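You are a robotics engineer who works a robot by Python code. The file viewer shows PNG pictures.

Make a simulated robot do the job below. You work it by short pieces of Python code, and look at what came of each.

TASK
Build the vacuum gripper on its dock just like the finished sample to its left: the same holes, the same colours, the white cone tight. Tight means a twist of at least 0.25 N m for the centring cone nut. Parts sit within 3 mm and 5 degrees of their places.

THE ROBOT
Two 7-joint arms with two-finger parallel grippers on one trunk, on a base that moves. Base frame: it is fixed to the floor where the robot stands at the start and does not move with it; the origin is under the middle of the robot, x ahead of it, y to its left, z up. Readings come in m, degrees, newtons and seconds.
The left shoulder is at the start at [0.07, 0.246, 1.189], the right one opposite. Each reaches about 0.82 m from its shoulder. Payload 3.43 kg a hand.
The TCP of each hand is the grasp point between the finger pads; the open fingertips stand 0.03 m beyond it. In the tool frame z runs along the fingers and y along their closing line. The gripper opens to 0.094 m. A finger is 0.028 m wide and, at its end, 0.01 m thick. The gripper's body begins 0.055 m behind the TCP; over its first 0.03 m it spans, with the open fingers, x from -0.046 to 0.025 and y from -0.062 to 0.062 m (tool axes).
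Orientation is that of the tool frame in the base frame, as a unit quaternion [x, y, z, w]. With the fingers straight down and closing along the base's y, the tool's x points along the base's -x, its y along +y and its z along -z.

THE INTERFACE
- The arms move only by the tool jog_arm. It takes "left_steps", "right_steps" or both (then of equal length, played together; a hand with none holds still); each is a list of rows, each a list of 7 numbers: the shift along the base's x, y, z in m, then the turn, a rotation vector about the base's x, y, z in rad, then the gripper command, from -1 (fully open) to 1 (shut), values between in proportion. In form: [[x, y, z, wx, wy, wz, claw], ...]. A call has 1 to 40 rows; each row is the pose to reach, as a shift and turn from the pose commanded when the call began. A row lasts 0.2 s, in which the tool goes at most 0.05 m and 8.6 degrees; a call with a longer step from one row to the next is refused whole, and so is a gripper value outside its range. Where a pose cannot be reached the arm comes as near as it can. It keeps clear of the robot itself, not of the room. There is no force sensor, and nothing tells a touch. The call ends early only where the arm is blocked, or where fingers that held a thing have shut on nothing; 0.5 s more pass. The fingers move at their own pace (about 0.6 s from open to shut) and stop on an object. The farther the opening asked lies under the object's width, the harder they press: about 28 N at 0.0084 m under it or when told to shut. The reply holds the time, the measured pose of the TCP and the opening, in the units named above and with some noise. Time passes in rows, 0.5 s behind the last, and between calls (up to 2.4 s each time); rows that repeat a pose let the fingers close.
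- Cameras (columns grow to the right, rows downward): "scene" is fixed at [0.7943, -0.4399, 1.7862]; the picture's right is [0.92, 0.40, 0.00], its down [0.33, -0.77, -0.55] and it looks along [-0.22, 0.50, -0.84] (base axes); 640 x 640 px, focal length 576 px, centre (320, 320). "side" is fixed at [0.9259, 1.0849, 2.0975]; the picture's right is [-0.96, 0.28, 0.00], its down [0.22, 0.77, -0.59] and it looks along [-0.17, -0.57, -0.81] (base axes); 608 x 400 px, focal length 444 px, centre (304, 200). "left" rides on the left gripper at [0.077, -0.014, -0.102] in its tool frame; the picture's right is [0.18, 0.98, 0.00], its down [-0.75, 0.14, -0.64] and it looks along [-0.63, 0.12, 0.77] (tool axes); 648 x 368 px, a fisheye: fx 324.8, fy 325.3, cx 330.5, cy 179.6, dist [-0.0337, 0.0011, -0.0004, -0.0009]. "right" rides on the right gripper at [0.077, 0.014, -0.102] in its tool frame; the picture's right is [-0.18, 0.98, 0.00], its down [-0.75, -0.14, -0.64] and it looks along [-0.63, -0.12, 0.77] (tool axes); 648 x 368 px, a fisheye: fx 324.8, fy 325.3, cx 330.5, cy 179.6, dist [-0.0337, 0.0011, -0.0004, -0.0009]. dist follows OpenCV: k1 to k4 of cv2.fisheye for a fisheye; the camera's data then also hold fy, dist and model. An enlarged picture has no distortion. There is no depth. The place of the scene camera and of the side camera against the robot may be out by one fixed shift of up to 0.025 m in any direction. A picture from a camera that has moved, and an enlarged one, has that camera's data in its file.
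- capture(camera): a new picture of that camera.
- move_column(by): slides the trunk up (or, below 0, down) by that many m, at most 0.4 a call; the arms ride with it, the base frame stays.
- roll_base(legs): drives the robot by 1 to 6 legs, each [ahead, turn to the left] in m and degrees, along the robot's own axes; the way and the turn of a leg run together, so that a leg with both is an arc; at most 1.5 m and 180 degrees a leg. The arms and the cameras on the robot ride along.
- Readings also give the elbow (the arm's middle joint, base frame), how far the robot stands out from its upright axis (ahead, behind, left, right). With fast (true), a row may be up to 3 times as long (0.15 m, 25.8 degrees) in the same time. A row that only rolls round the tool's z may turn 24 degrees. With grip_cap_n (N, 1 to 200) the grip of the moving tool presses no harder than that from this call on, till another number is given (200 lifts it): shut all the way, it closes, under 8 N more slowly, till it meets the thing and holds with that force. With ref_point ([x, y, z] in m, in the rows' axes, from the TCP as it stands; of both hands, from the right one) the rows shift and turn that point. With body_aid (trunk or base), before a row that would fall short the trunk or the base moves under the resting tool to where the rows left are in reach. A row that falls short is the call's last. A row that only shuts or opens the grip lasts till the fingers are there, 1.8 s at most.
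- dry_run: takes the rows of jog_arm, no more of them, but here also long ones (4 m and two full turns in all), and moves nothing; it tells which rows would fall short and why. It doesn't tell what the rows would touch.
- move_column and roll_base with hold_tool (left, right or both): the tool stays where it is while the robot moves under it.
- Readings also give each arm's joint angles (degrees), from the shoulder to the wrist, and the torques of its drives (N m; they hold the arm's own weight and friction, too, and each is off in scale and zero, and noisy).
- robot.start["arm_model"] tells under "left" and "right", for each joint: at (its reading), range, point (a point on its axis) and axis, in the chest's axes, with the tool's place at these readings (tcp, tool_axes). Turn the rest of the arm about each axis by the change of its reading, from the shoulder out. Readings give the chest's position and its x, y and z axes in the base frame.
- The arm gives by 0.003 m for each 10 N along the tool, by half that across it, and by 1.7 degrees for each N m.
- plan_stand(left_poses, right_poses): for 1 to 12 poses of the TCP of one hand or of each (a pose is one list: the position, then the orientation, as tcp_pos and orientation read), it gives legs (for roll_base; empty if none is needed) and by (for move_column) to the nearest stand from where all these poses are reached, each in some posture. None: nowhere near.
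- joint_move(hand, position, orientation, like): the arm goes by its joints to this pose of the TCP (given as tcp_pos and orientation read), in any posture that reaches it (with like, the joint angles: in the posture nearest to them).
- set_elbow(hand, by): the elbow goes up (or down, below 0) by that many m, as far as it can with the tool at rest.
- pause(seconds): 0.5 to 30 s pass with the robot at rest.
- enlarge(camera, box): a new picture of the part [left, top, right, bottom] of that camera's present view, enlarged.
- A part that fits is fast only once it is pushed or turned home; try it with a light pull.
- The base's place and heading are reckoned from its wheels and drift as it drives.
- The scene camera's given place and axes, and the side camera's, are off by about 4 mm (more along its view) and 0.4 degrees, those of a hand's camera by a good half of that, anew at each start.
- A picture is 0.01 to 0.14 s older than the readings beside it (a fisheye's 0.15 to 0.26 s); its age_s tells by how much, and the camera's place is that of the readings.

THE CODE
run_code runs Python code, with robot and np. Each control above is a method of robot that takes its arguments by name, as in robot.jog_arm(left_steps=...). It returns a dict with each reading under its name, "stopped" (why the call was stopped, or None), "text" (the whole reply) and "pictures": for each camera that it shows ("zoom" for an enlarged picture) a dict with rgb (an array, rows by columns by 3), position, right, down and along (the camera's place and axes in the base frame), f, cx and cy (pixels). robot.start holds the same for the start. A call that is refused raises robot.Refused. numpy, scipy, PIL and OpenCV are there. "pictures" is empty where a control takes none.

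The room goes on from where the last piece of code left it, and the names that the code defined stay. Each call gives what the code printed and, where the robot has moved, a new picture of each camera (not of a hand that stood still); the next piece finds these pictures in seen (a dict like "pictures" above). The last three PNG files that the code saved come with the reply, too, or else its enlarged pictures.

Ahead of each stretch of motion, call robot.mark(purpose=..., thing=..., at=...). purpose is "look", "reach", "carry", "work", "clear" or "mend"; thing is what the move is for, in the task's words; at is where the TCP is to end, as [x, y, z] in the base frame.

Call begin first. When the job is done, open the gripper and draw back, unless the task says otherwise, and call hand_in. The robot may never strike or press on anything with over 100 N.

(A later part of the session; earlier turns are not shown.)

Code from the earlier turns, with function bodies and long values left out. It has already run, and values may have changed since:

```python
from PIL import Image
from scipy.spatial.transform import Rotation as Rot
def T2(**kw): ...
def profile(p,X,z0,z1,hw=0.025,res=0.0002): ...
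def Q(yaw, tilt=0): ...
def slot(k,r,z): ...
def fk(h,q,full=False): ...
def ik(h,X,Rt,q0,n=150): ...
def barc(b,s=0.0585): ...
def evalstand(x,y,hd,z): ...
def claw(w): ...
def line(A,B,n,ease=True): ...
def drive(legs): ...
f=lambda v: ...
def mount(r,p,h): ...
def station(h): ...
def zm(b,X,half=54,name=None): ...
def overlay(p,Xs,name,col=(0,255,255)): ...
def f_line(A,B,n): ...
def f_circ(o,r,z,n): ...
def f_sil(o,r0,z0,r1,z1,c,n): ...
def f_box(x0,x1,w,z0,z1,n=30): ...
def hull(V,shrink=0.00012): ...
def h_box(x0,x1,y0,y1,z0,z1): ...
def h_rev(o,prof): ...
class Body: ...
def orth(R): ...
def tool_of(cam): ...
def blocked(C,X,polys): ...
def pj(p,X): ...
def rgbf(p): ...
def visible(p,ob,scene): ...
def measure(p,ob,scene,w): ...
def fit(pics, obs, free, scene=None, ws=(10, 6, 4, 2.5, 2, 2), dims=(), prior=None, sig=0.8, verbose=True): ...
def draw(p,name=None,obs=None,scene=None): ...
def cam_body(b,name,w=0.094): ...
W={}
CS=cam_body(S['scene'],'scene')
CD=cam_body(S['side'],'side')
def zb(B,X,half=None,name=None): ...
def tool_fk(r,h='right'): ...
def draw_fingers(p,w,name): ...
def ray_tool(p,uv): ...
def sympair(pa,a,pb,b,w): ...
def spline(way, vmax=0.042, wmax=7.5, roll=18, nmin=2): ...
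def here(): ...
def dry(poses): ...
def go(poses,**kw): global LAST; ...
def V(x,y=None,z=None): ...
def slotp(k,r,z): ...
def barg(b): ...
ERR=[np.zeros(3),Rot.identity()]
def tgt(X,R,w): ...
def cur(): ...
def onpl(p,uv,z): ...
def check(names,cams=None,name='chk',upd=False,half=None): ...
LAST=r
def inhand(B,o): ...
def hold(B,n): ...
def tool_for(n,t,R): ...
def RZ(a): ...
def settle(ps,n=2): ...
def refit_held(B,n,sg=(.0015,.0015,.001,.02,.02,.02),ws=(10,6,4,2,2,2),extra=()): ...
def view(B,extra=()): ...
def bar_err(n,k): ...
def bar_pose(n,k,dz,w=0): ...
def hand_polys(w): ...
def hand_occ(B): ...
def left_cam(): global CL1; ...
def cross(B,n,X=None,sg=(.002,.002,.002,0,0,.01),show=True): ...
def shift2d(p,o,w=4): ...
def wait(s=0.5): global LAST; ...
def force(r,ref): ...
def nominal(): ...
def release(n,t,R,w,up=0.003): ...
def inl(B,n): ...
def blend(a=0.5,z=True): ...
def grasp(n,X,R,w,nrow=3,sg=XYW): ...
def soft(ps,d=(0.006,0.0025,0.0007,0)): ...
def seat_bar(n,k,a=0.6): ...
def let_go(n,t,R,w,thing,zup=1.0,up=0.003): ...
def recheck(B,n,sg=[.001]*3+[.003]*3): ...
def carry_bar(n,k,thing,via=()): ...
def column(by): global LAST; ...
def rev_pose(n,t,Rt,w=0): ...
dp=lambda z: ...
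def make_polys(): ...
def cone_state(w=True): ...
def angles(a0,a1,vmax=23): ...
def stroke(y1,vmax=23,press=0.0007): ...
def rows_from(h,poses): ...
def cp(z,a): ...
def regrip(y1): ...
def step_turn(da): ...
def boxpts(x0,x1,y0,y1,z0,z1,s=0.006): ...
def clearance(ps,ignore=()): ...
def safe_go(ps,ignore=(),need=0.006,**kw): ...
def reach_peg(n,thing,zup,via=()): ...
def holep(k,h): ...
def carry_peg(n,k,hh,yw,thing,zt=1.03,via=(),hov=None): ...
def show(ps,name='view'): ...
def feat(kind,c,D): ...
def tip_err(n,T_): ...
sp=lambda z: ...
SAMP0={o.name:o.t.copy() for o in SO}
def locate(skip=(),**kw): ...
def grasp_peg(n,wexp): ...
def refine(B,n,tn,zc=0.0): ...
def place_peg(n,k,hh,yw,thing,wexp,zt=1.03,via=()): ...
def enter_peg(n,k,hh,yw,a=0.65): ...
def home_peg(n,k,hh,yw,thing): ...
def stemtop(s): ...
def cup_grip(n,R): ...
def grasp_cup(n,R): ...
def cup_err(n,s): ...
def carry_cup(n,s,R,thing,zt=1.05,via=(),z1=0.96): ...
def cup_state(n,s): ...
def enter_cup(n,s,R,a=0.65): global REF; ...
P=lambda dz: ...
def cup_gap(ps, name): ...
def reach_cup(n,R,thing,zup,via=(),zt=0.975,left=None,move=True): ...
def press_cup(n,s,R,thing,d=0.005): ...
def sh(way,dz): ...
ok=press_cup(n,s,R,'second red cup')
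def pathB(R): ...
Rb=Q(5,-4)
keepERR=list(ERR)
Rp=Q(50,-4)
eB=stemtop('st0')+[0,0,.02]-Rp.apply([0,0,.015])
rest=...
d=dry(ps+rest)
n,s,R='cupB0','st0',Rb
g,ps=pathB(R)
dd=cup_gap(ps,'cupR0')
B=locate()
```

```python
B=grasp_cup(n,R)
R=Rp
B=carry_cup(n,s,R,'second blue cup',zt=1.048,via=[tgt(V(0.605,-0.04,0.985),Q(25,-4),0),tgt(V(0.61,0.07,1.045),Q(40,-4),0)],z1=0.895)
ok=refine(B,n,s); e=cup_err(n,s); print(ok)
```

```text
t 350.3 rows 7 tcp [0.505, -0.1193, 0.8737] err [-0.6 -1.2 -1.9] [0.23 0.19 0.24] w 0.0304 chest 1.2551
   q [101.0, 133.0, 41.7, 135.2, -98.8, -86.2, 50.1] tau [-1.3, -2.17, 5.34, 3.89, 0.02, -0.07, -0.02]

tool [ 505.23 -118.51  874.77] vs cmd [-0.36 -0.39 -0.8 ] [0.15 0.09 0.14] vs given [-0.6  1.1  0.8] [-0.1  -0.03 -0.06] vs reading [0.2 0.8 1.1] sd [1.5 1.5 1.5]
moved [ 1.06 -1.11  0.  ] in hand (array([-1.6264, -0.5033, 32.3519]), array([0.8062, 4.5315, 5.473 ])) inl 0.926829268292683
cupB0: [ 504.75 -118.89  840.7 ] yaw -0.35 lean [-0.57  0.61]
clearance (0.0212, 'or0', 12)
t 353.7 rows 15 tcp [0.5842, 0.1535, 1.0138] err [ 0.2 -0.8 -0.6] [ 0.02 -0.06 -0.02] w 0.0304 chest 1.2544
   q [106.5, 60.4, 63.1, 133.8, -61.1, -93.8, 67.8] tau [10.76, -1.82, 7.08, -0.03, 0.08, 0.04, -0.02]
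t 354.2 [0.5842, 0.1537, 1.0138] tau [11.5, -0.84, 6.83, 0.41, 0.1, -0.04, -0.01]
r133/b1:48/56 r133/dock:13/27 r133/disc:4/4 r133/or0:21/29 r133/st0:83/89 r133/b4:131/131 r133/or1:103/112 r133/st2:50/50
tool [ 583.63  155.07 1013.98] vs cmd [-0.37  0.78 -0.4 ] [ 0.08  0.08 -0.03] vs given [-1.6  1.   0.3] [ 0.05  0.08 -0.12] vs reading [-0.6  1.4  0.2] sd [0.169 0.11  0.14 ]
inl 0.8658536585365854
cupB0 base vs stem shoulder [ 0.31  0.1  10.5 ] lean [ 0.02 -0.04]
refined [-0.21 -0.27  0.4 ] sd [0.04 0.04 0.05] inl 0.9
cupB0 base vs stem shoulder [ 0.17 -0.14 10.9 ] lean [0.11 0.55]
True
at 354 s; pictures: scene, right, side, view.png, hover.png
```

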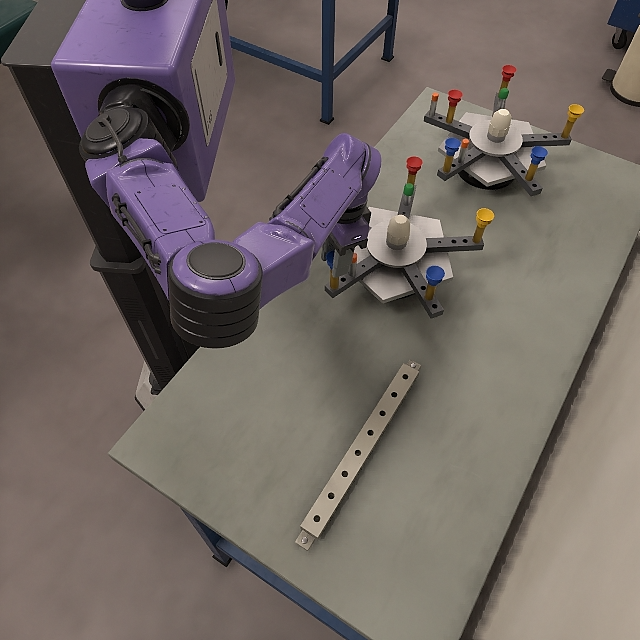

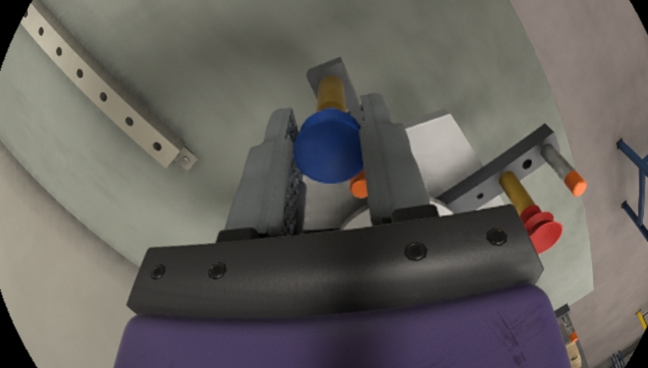

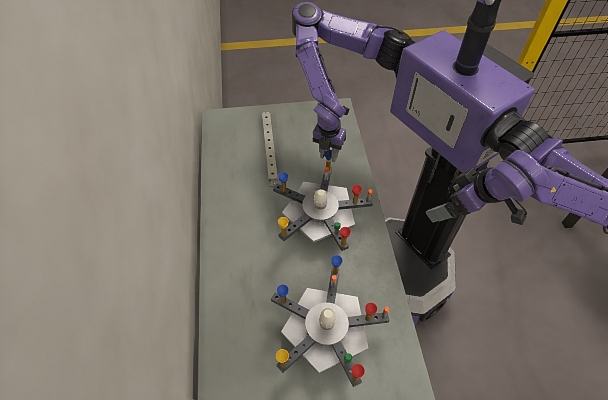

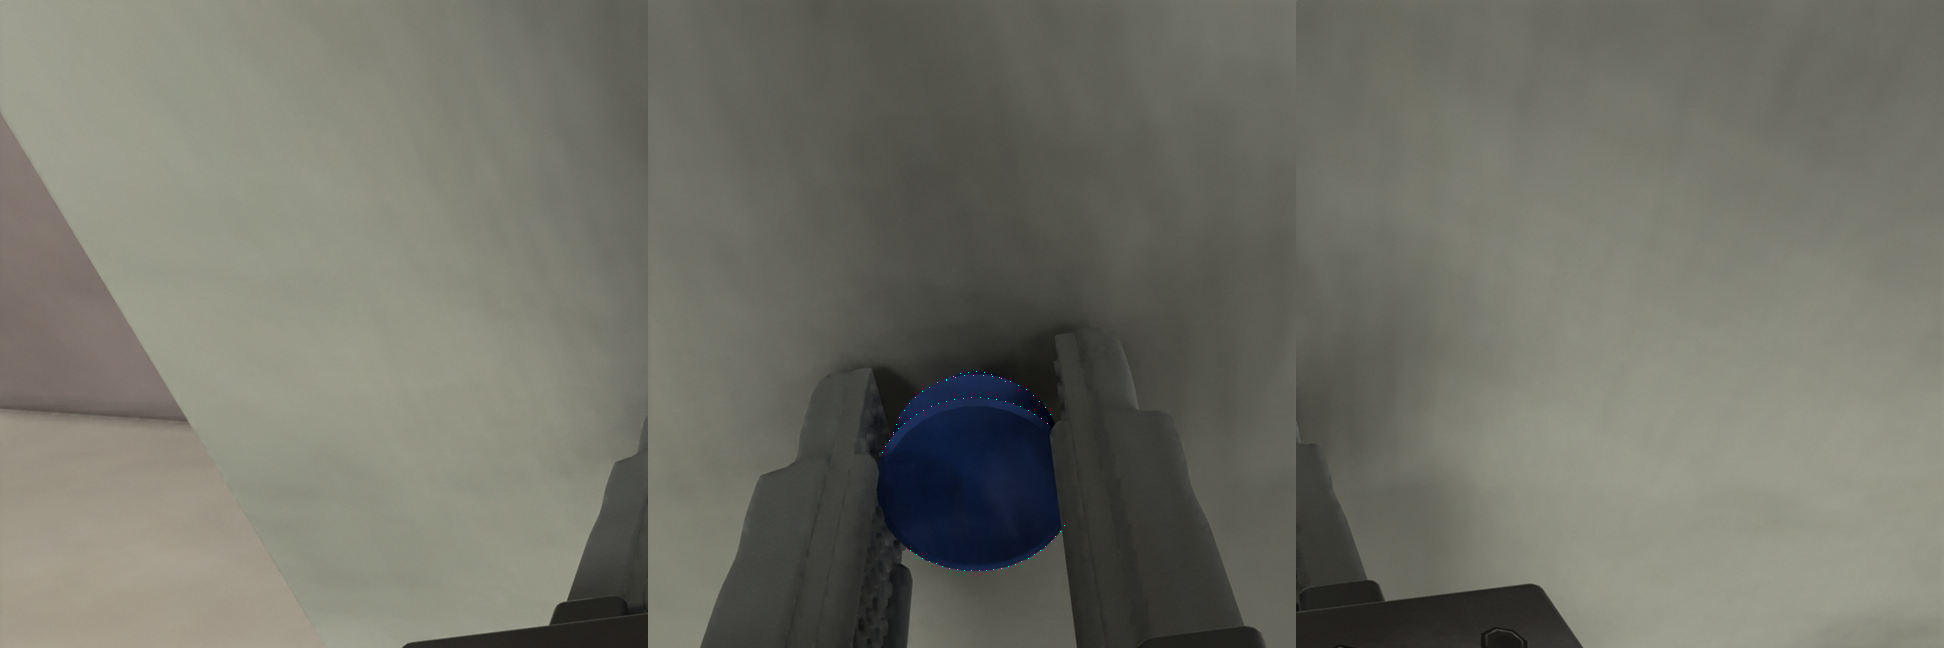

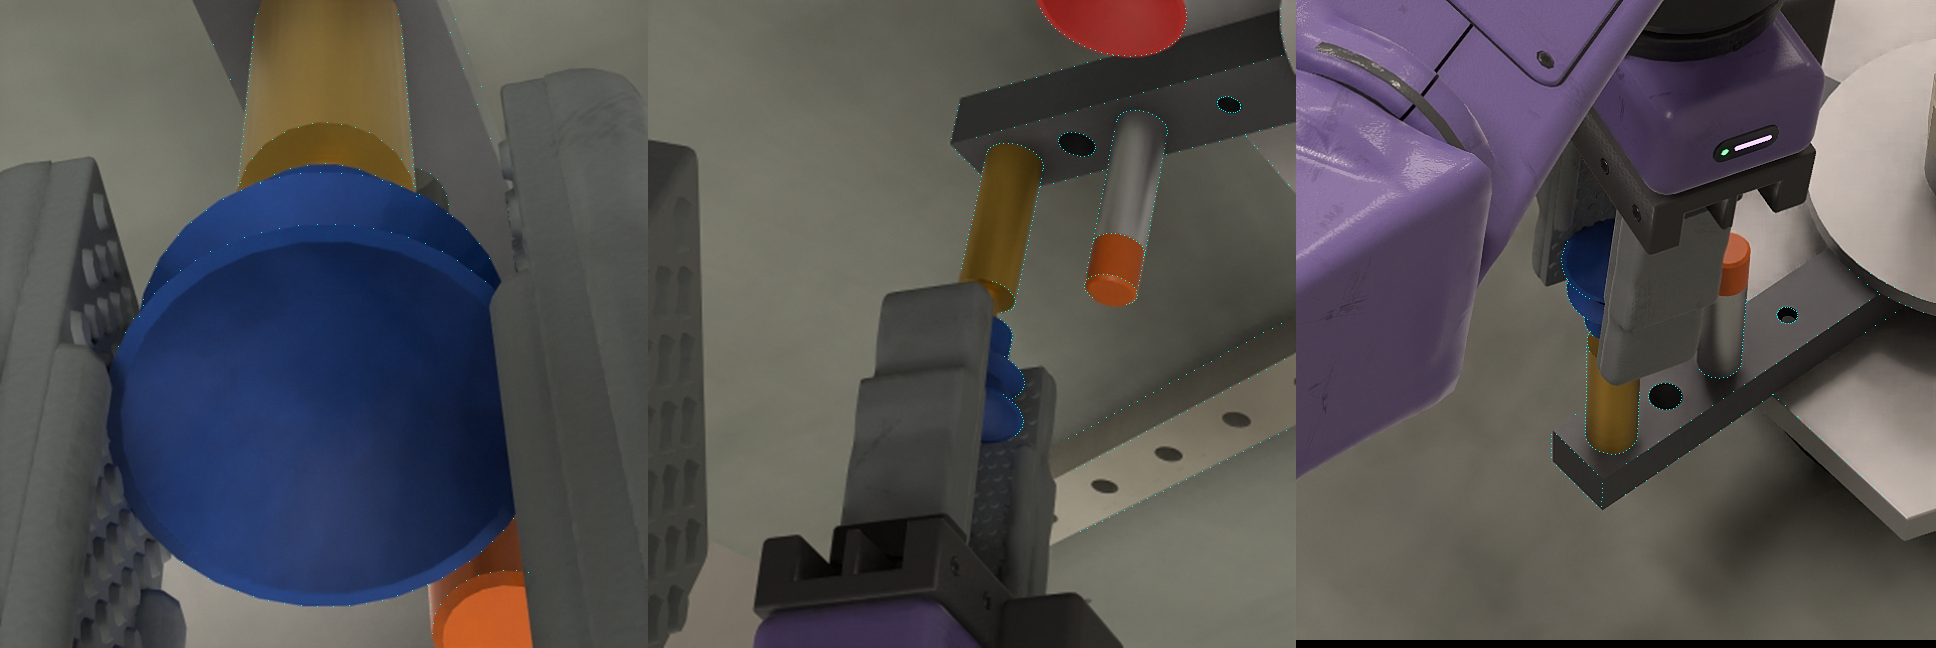

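```python
ok=enter_cup(n,s,R); print(ok)
if ok: ok=press_cup(n,s,R,'second blue cup'); print('home',ok)
```

```text
t 355.6 rows 5 tcp [0.5843, 0.1538, 1.0067] err [ 0.4 -0.4 -0.1] [0.03 0.18 0.03] w 0.0304 chest 1.2544
   q [105.5, 60.6, 62.7, 133.7, -62.7, -92.4, 67.1] tau [11.01, -1.08, 6.79, 0.67, 0.03, 0.05, -0.06]
r134/rack:97/128 r134/b1:28/51 r134/dock:18/26 r134/or0:31/38 r134/st0:55/74 r134/b4:126/126 r134/or1:94/106 r134/st2:44/44
tool [ 583.16  155.45 1007.07] vs cmd [-0.73  1.24  0.29] [ 0.    0.33 -0.04] vs given [-1.4 -0.2 -0. ] [ 0.14 -0.01 -0.01] vs reading [-1.1  1.7  0.4] sd [0.104 0.086 0.088]
cupB0 base vs stem shoulder [-0.41  0.37  4.09] lean [0.25 0.07]
F [ 0.9  1.  -0.8] inl 0.89
True
t 356.8 rows 3 tcp [0.5836, 0.155, 1.003] err [-0.3  0.8  4.7] [-0.24 -0.07 -0.06] w 0.0304 chest 1.256
   q [103.3, 60.4, 63.9, 133.2, -64.0, -92.6, 67.4] tau [6.26, -1.44, 2.77, 0.55, -0.14, 0.38, 0.0]
r135/rack:99/126 r135/b1:18/47 r135/dock:17/25 r135/or0:33/48 r135/st0:37/59 r135/b4:111/111 r135/or1:90/100 r135/st2:38/38
tool [ 583.18  155.28 1003.09] vs cmd [-0.72  1.07  4.81] [-0.01  0.1   0.02] vs given [-1.1 -0.5  0.2] [0.07 0.02 0.12] vs reading [-0.4  0.3  0.1] sd [0.124 0.093 0.094]
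cupB0 base vs stem shoulder [-0.26  0.18  0.11] lean [0.02 0.08]
F [ 1.4 -0.4 15.8] inl 0.89
home True
at 357 s; pictures: scene, right, side, view.png
```

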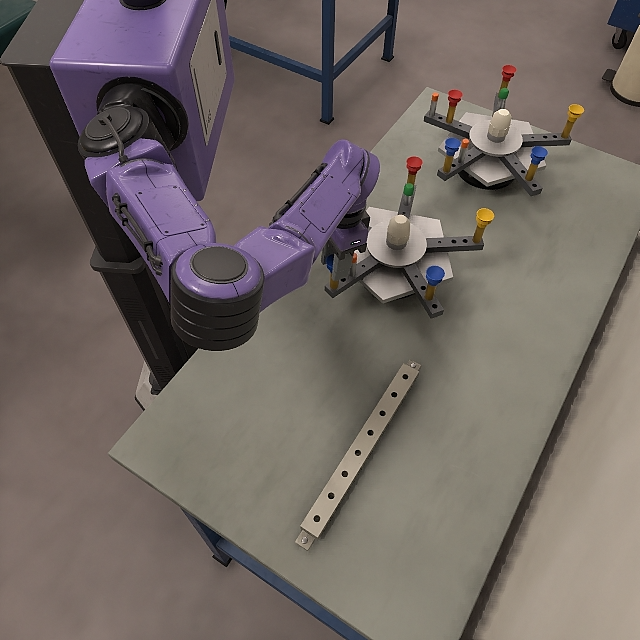

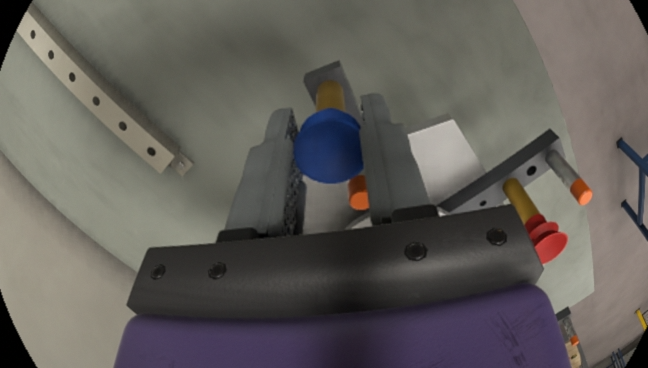

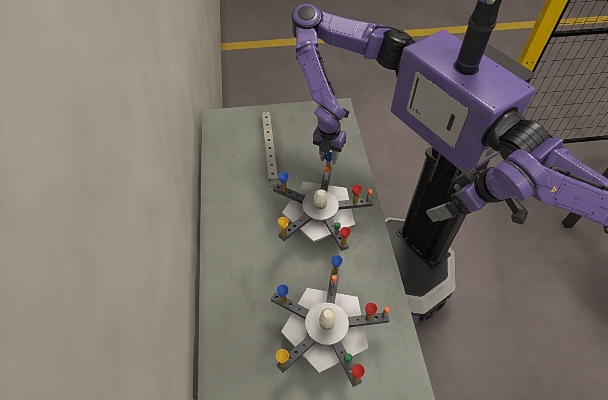

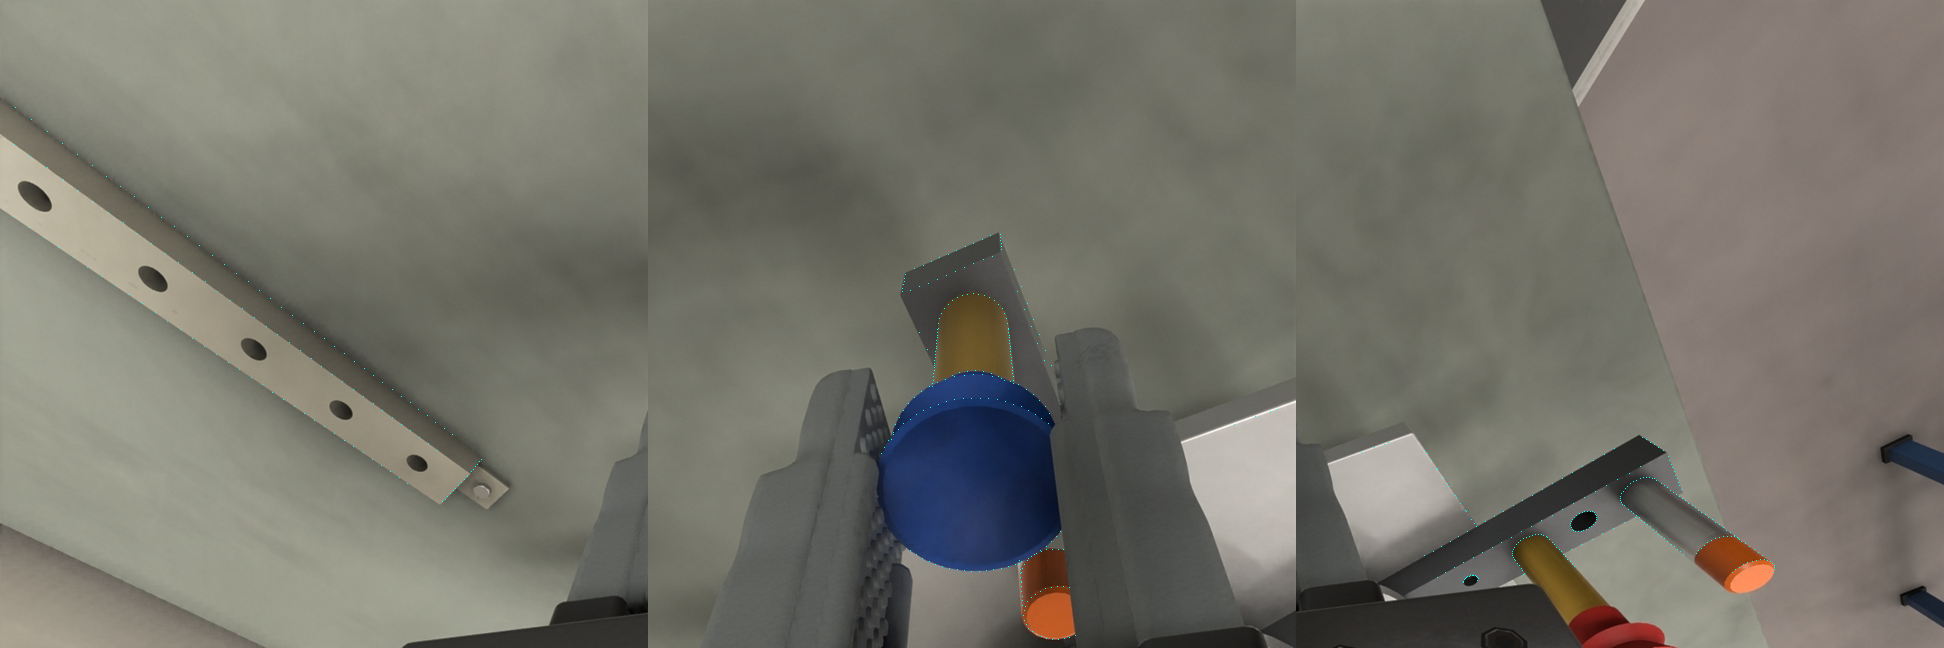

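```python
END=V(0.62,-0.21,1.09)
def pathEnd():
    h=here(); return spline([(h[0],h[1],claw(.05)),(V(h[0],1.068),h[1],claw(.05)),tgt(V(0.635,0.0,1.08),Q(45,-4),.094),tgt(END,Q(40,-4),.094)],vmax=0.044)
d=dry(pathEnd()); print(d); assert d.startswith('every')
robot.mark(purpose='clear',thing='second blue cup and the finished vacuum gripper',at=list(END))
go(release('cupB0',stemtop('st0'),np.eye(3),.05,0.005)); nominal()
ps=pathEnd(); dd=cup_gap(ps,'cupB0'); print('gap',dd); assert dd>0.006
safe_go(ps,ignore=['cupB0'],need=0.005)
a=robot.enlarge(camera='scene',box=[305,135,505,335])['pictures']['zoom']['rgb']
b=robot.enlarge(camera='scene',box=[418,45,593,220])['pictures']['zoom']['rgb']
Image.fromarray(np.hstack([a,b])).save('final_scene.png')
a=robot.enlarge(camera='side',box=[235,143,410,258])['pictures']['zoom']['rgb']
b=robot.enlarge(camera='side',box=[222,250,435,390])['pictures']['zoom']['rgb']
hh=min(a.shape[0],b.shape[0]); Image.fromarray(np.hstack([a[:hh],b[:hh]])).resize((int((a.shape[1]+b.shape[1])*1.5),int(hh*1.5)),Image.LANCZOS).save('final_side.png')
```

```text
every row is in reach
t 357.9 rows 3 tcp [0.5837, 0.1545, 1.0023] err [-0.2  0.3 -1. ] [-0.18  0.09 -0.07] w 0.0504 chest 1.2559
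   q [103.4, 60.7, 63.7, 133.5, -64.2, -92.6, 67.4] tau [11.56, -1.5, 6.96, 0.52, 0.07, -0.01, -0.05]
gap 0.008457624057996396
clearance (0.0166, 'st0', 0)
t 360.7 rows 12 tcp [0.6196, -0.2101, 1.0902] err [-1.1  0.6  0.3] [-0.01  0.19  0.08] w 0.094 chest 1.2541
   q [118.0, 122.6, 76.8, 120.3, -43.1, -142.8, 32.4] tau [1.55, -6.5, 7.97, 1.7, -0.11, -0.11, 0.06]
at 361 s; pictures: scene, right, side, final_scene.png, final_side.png
```

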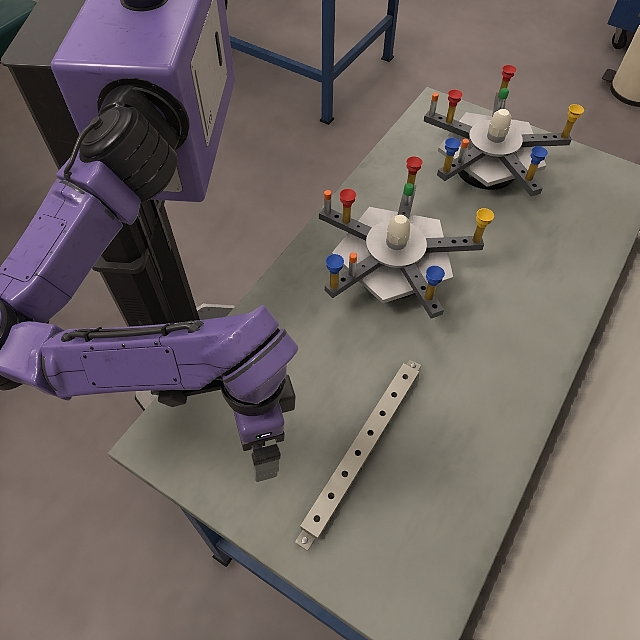

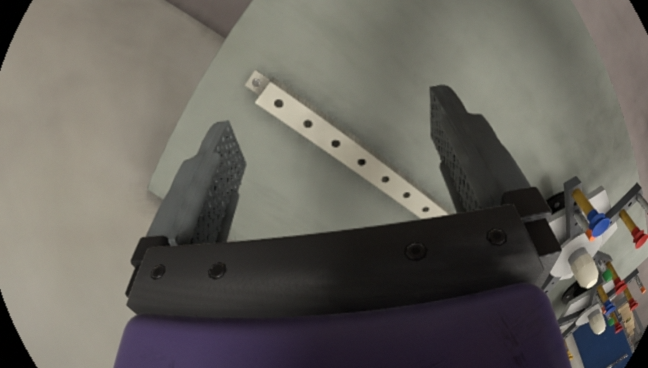

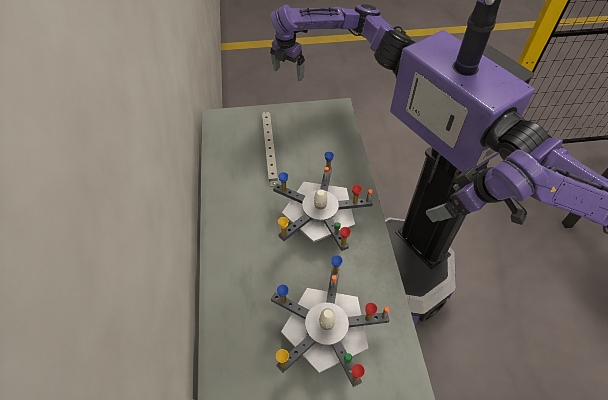

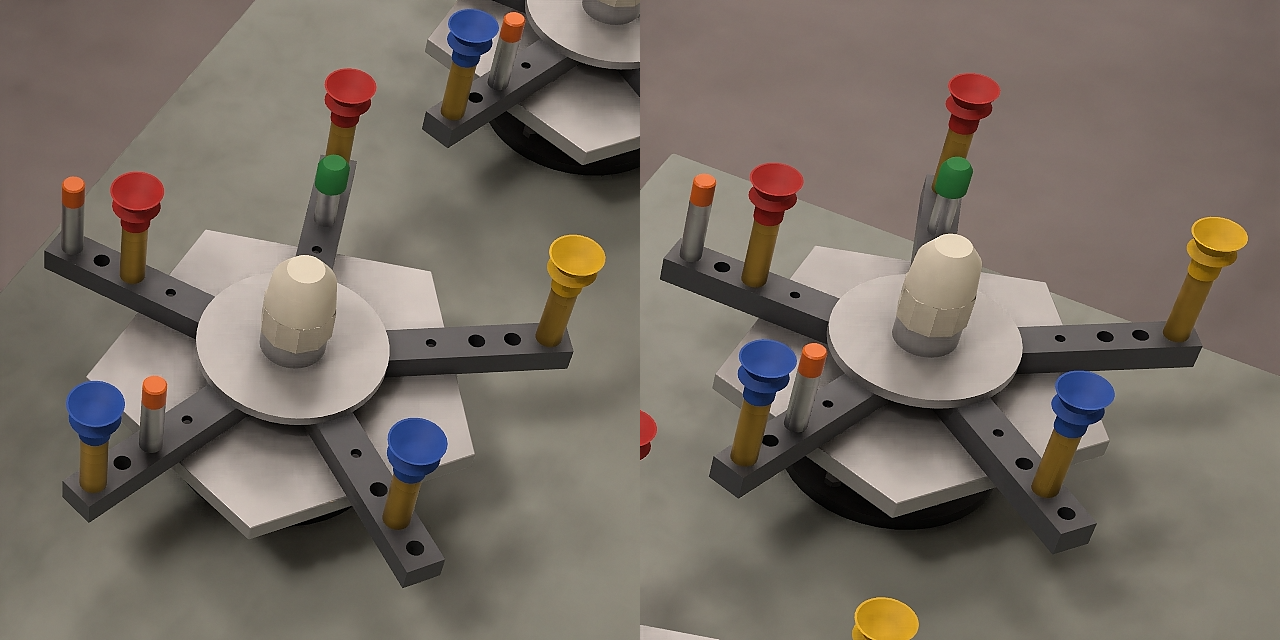

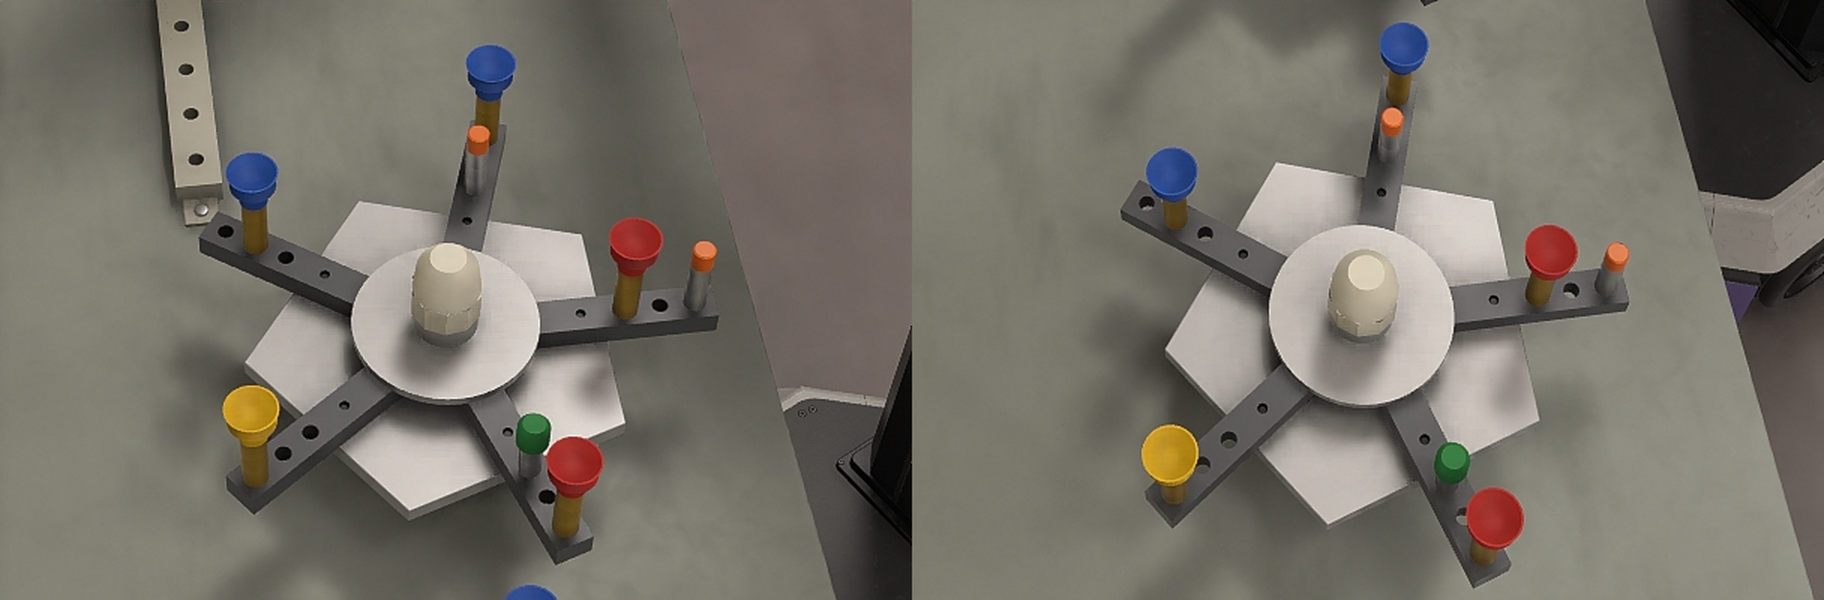

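```python
CS.occ=CD.occ=[]
L=left_cam()
names=[k for k in W if k not in('rack','dock')]
before={k:(W[k].t.copy(),W[k].R.copy()) for k in names}
for k in names:
    o=W[k]; X=o.t+o.R@([0.058,0,0.01] if o.kind=='bar' else [0,0,.02])
    ps=[zb(CS,X),zb(CD,X)]+([] if k[0]=='S' else [zb(L,X,50 if o.kind in('bar','disc') else 28)])
    near=[q for q in W.values() if np.linalg.norm(q.t-o.t)<0.3]
    fit(ps,near,{o:[.002]*3+[.02,.02,.02 if o.kind=='bar' else 0]},ws=(10,6,4,3,2,2),verbose=False)
pairs={'b3':'Sb0','b0':'Sb1','b4':'Sb2','b1':'Sb3','b2':'Sb4','disc':'Sdisc','cone':'Scone','st4':'Sstem0','st3':'Sstem1','st2':'Sstem2','st0':'Sstem3','st1':'Sstem4','green':'Sgreen1','or1':'Sorange2','or0':'Sorange3','cupY':'Scup0','cupR1':'Scup1','cupR0':'Scup2','cupB0':'Scup3','cupB1':'Scup4'}
# sample frame -> build frame, from the bars' two ends
def ends(k): o=W[k]; return [o.t,o.t+o.R@[0.12,0,0]]
A=np.array([p for a in list(pairs)[:5] for p in ends(a)]); S_=np.array([p for a in list(pairs)[:5] for p in ends(pairs[a])])
ca,cs=A.mean(0),S_.mean(0); za=(A-ca)[:,0]+1j*(A-ca)[:,1]; zs=(S_-cs)[:,0]+1j*(S_-cs)[:,1]; th=np.angle((za*zs.conj()).sum()); Rz=Rot.from_euler('z',th).as_matrix()
print('yaw between docks',round(np.degrees(th),2),'dz',round((ca-cs)[2]*1e3,2),'build centre vs dock',np.round((ca-W['dock'].t)*1e3,2))
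for a,b in pairs.items():
    d=(W[a].t-(Rz@(W[b].t-cs)+ca))*1e3
    yaw=np.degrees(Rot.from_matrix(W[a].R@(Rz@W[b].R).T).as_rotvec()[2]) if W[a].kind=='bar' else 0
    s0=SAMP0[b]; s0=s0[0] if isinstance(s0,(tuple,list)) else s0
    print(f"{a:6s} vs sample {np.round(d,2)} |{np.linalg.norm(d):.2f}| lean {np.degrees(np.arccos(min(1,W[a].R[2,2]))):.2f} yaw {yaw:.2f}  moved since placing {np.linalg.norm(W[a].t-before[a][0])*1e3:.2f}  sample part moved {np.linalg.norm(W[b].t-s0)*1e3:.2f}")
p=zb(L,W['dock'].t+[0,0,.04],95)
Image.fromarray(np.hstack([p['rgb'][:640],zb(CS,W['cone'].t+[0,0,.015],32)['rgb'],zb(CS,W['Scone'].t+[0,0,.015],27)['rgb']])).save('final_check.png')
```

```text
yaw between docks 0.01 dz -0.19 build centre vs dock [-0.13  0.27 -0.14]
b3     vs sample [-0.15 -0.4   0.19] |0.47| lean 0.21 yaw 0.30  moved since placing 0.24  sample part moved 0.09
b0     vs sample [0.47 0.09 0.19] |0.51| lean 0.18 yaw 0.10  moved since placing 0.13  sample part moved 0.19
b4     vs sample [-0.04  0.02  0.15] |0.15| lean 0.07 yaw -0.05  moved since placing 0.07  sample part moved 0.10
b1     vs sample [ 0.16 -0.42  0.3 ] |0.55| lean 0.39 yaw -0.42  moved since placing 0.31  sample part moved 0.09
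b2     vs sample [-0.15 -0.12  0.1 ] |0.22| lean 0.21 yaw 0.44  moved since placing 0.14  sample part moved 0.18
disc   vs sample [-0.28 -0.31  0.02] |0.42| lean 0.14 yaw 0.00  moved since placing 0.07  sample part moved 0.08
cone   vs sample [-0.09 -0.1  -0.15] |0.20| lean 0.15 yaw 0.00  moved since placing 0.07  sample part moved 0.39
st4    vs sample [-0.26  0.61 -0.23] |0.70| lean 0.07 yaw 0.00  moved since placing 0.15  sample part moved 0.10
st3    vs sample [-0.01  0.08 -0.12] |0.14| lean 0.40 yaw 0.00  moved since placing 0.63  sample part moved 0.26
st2    vs sample [0.21 0.18 0.12] |0.30| lean 1.12 yaw 0.00  moved since placing 0.14  sample part moved 0.23
st0    vs sample [-0.79  0.13 -0.52] |0.95| lean 0.21 yaw 0.00  moved since placing 0.42  sample part moved 0.23
st1    vs sample [ 0.22  0.25 -0.17] |0.38| lean 0.07 yaw 0.00  moved since placing 0.26  sample part moved 0.28
green  vs sample [ 0.52  0.05 -0.2 ] |0.56| lean 0.13 yaw 0.00  moved since placing 0.13  sample part moved 0.06
or1    vs sample [0.13 0.18 0.04] |0.23| lean 0.11 yaw 0.00  moved since placing 0.05  sample part moved 0.24
or0    vs sample [-0.63 -0.17 -0.3 ] |0.71| lean 0.44 yaw 0.00  moved since placing 0.27  sample part moved 0.18
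cupY   vs sample [-0.09  0.41 -0.27] |0.50| lean 0.28 yaw 0.00  moved since placing 0.25  sample part moved 0.04
cupR1  vs sample [ 0.02  0.12 -0.39] |0.41| lean 0.13 yaw 0.00  moved since placing 0.54  sample part moved 0.19
cupR0  vs sample [0.2  0.21 0.07] |0.30| lean 0.01 yaw 0.00  moved since placing 0.23  sample part moved 0.10
cupB0  vs sample [-0.94 -0.19 -0.57] |1.11| lean 0.31 yaw 0.00  moved since placing 0.47  sample part moved 0.23
cupB1  vs sample [ 0.23 -0.01 -0.2 ] |0.30| lean 0.23 yaw 0.00  moved since placing 0.31  sample part moved 0.22
at 361 s; pictures: final_check.png
```

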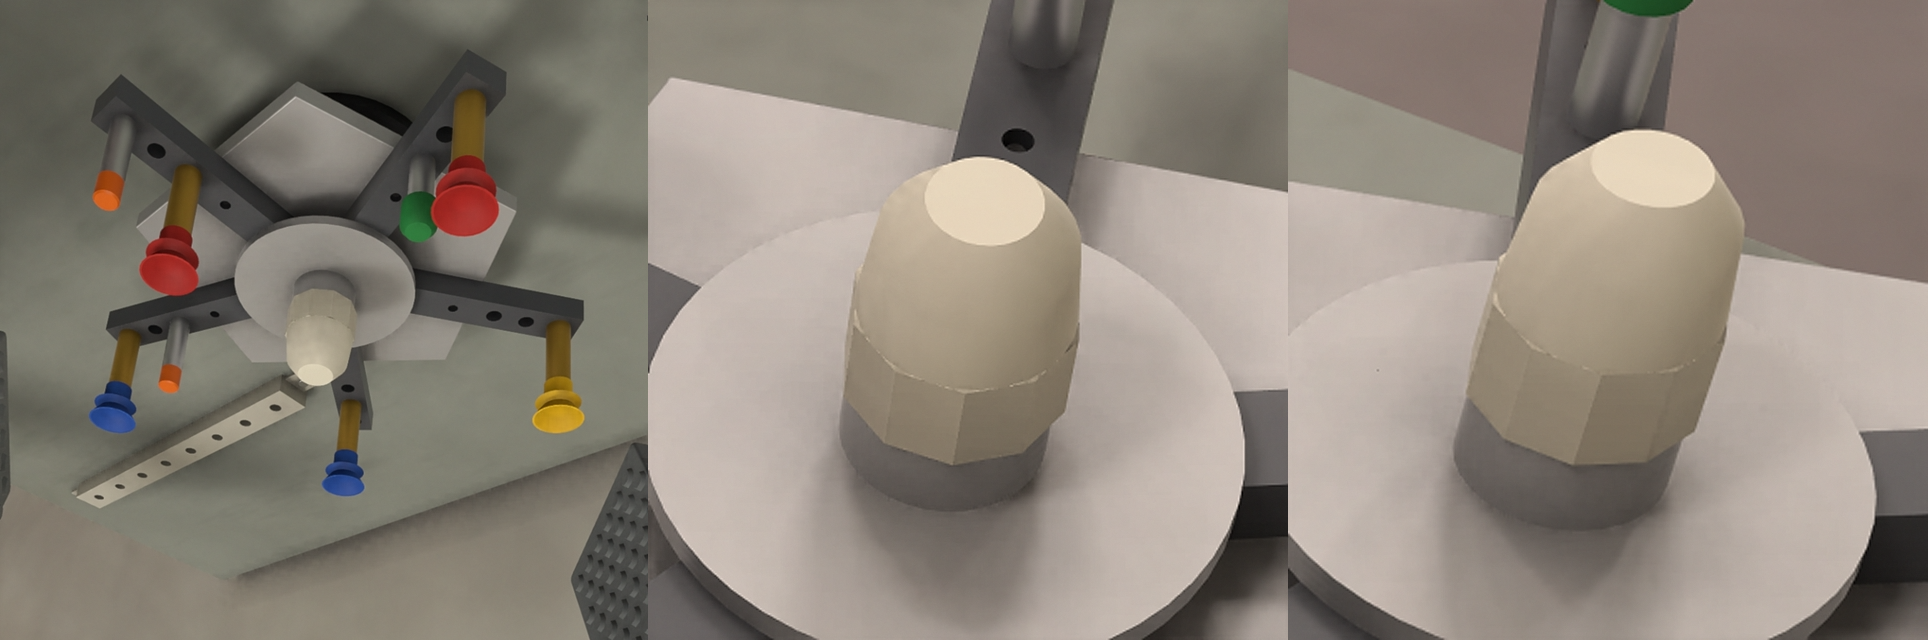

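```python
o=W['cone']; R0=before['cone'][1]; X=o.t+[0,0,.012]
ps=[zb(CS,X,32),zb(CD,X,40),zb(L,X,25)]
fit(ps,[q for q in W.values() if np.linalg.norm(q.t-o.t)<0.3],{o:[.0005]*3+[.005,.005,.15]},ws=(16,12,8,5,3,2),verbose=False)
print(o,'turn since last fit (deg)',np.round(np.degrees(Rot.from_matrix(o.R@R0.T).as_rotvec()),2),'sd',np.round(np.degrees(o.sd[3:]),2))
show(ps,'cone_final')
print(LAST['left_width'],LAST['right_width'],LAST['left_tcp_pos'],LAST['right_tcp_pos'])
```

```text
cone: [655.67 293.63 948.67] yaw 107.87 lean [ 0.08 -0.04] turn since last fit (deg) [-0.08  0.02  0.15] sd [0.06 0.05 0.11]
0.0939 0.094 [0.4639, 0.6105, 1.2947] [0.6196, -0.2101, 1.0902]
at 361 s; pictures: cone_final.png
```

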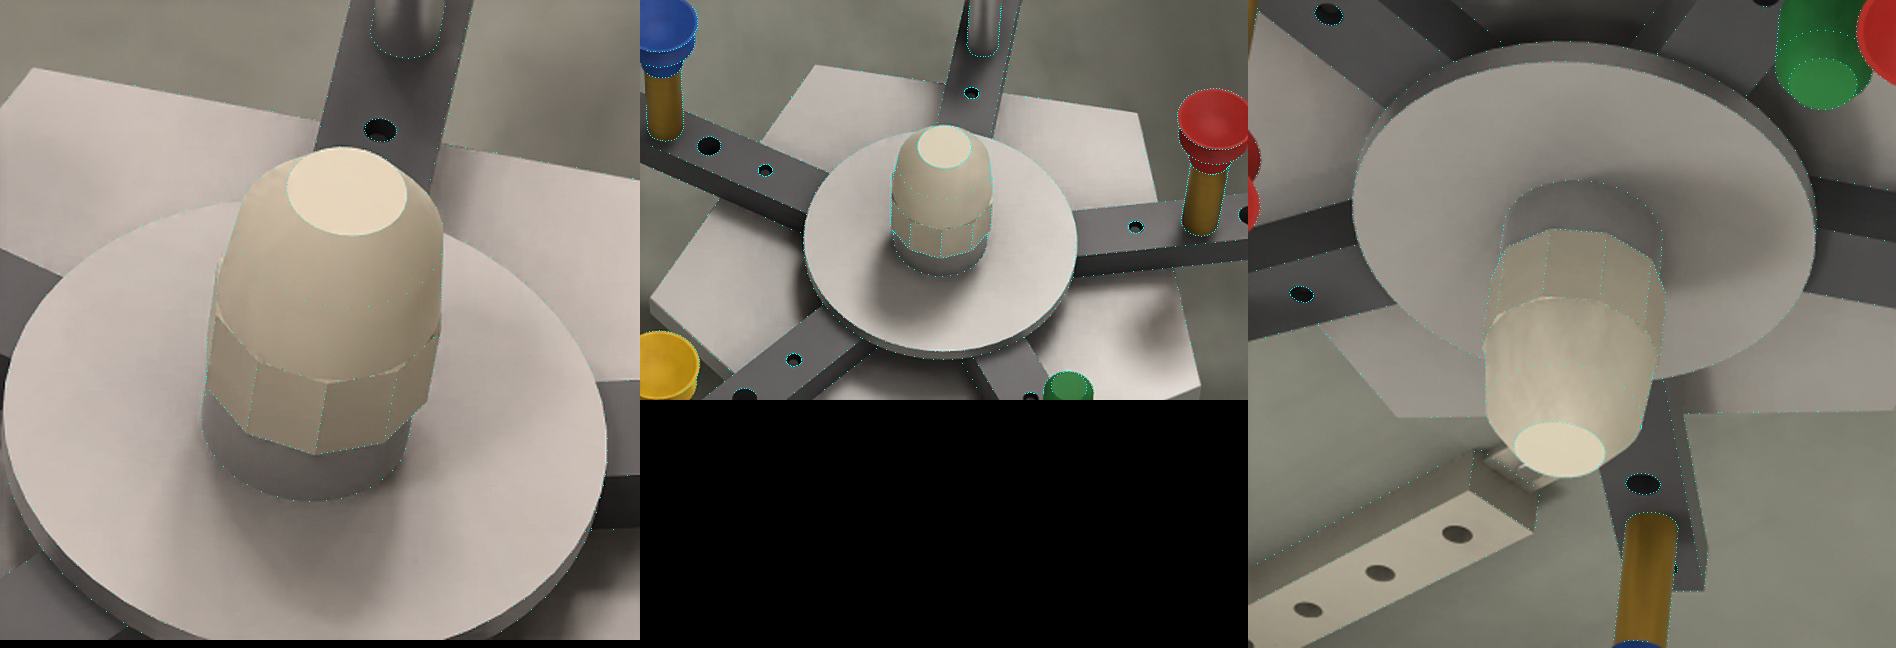

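Request:
hand_in()

```text
Handed in.
```

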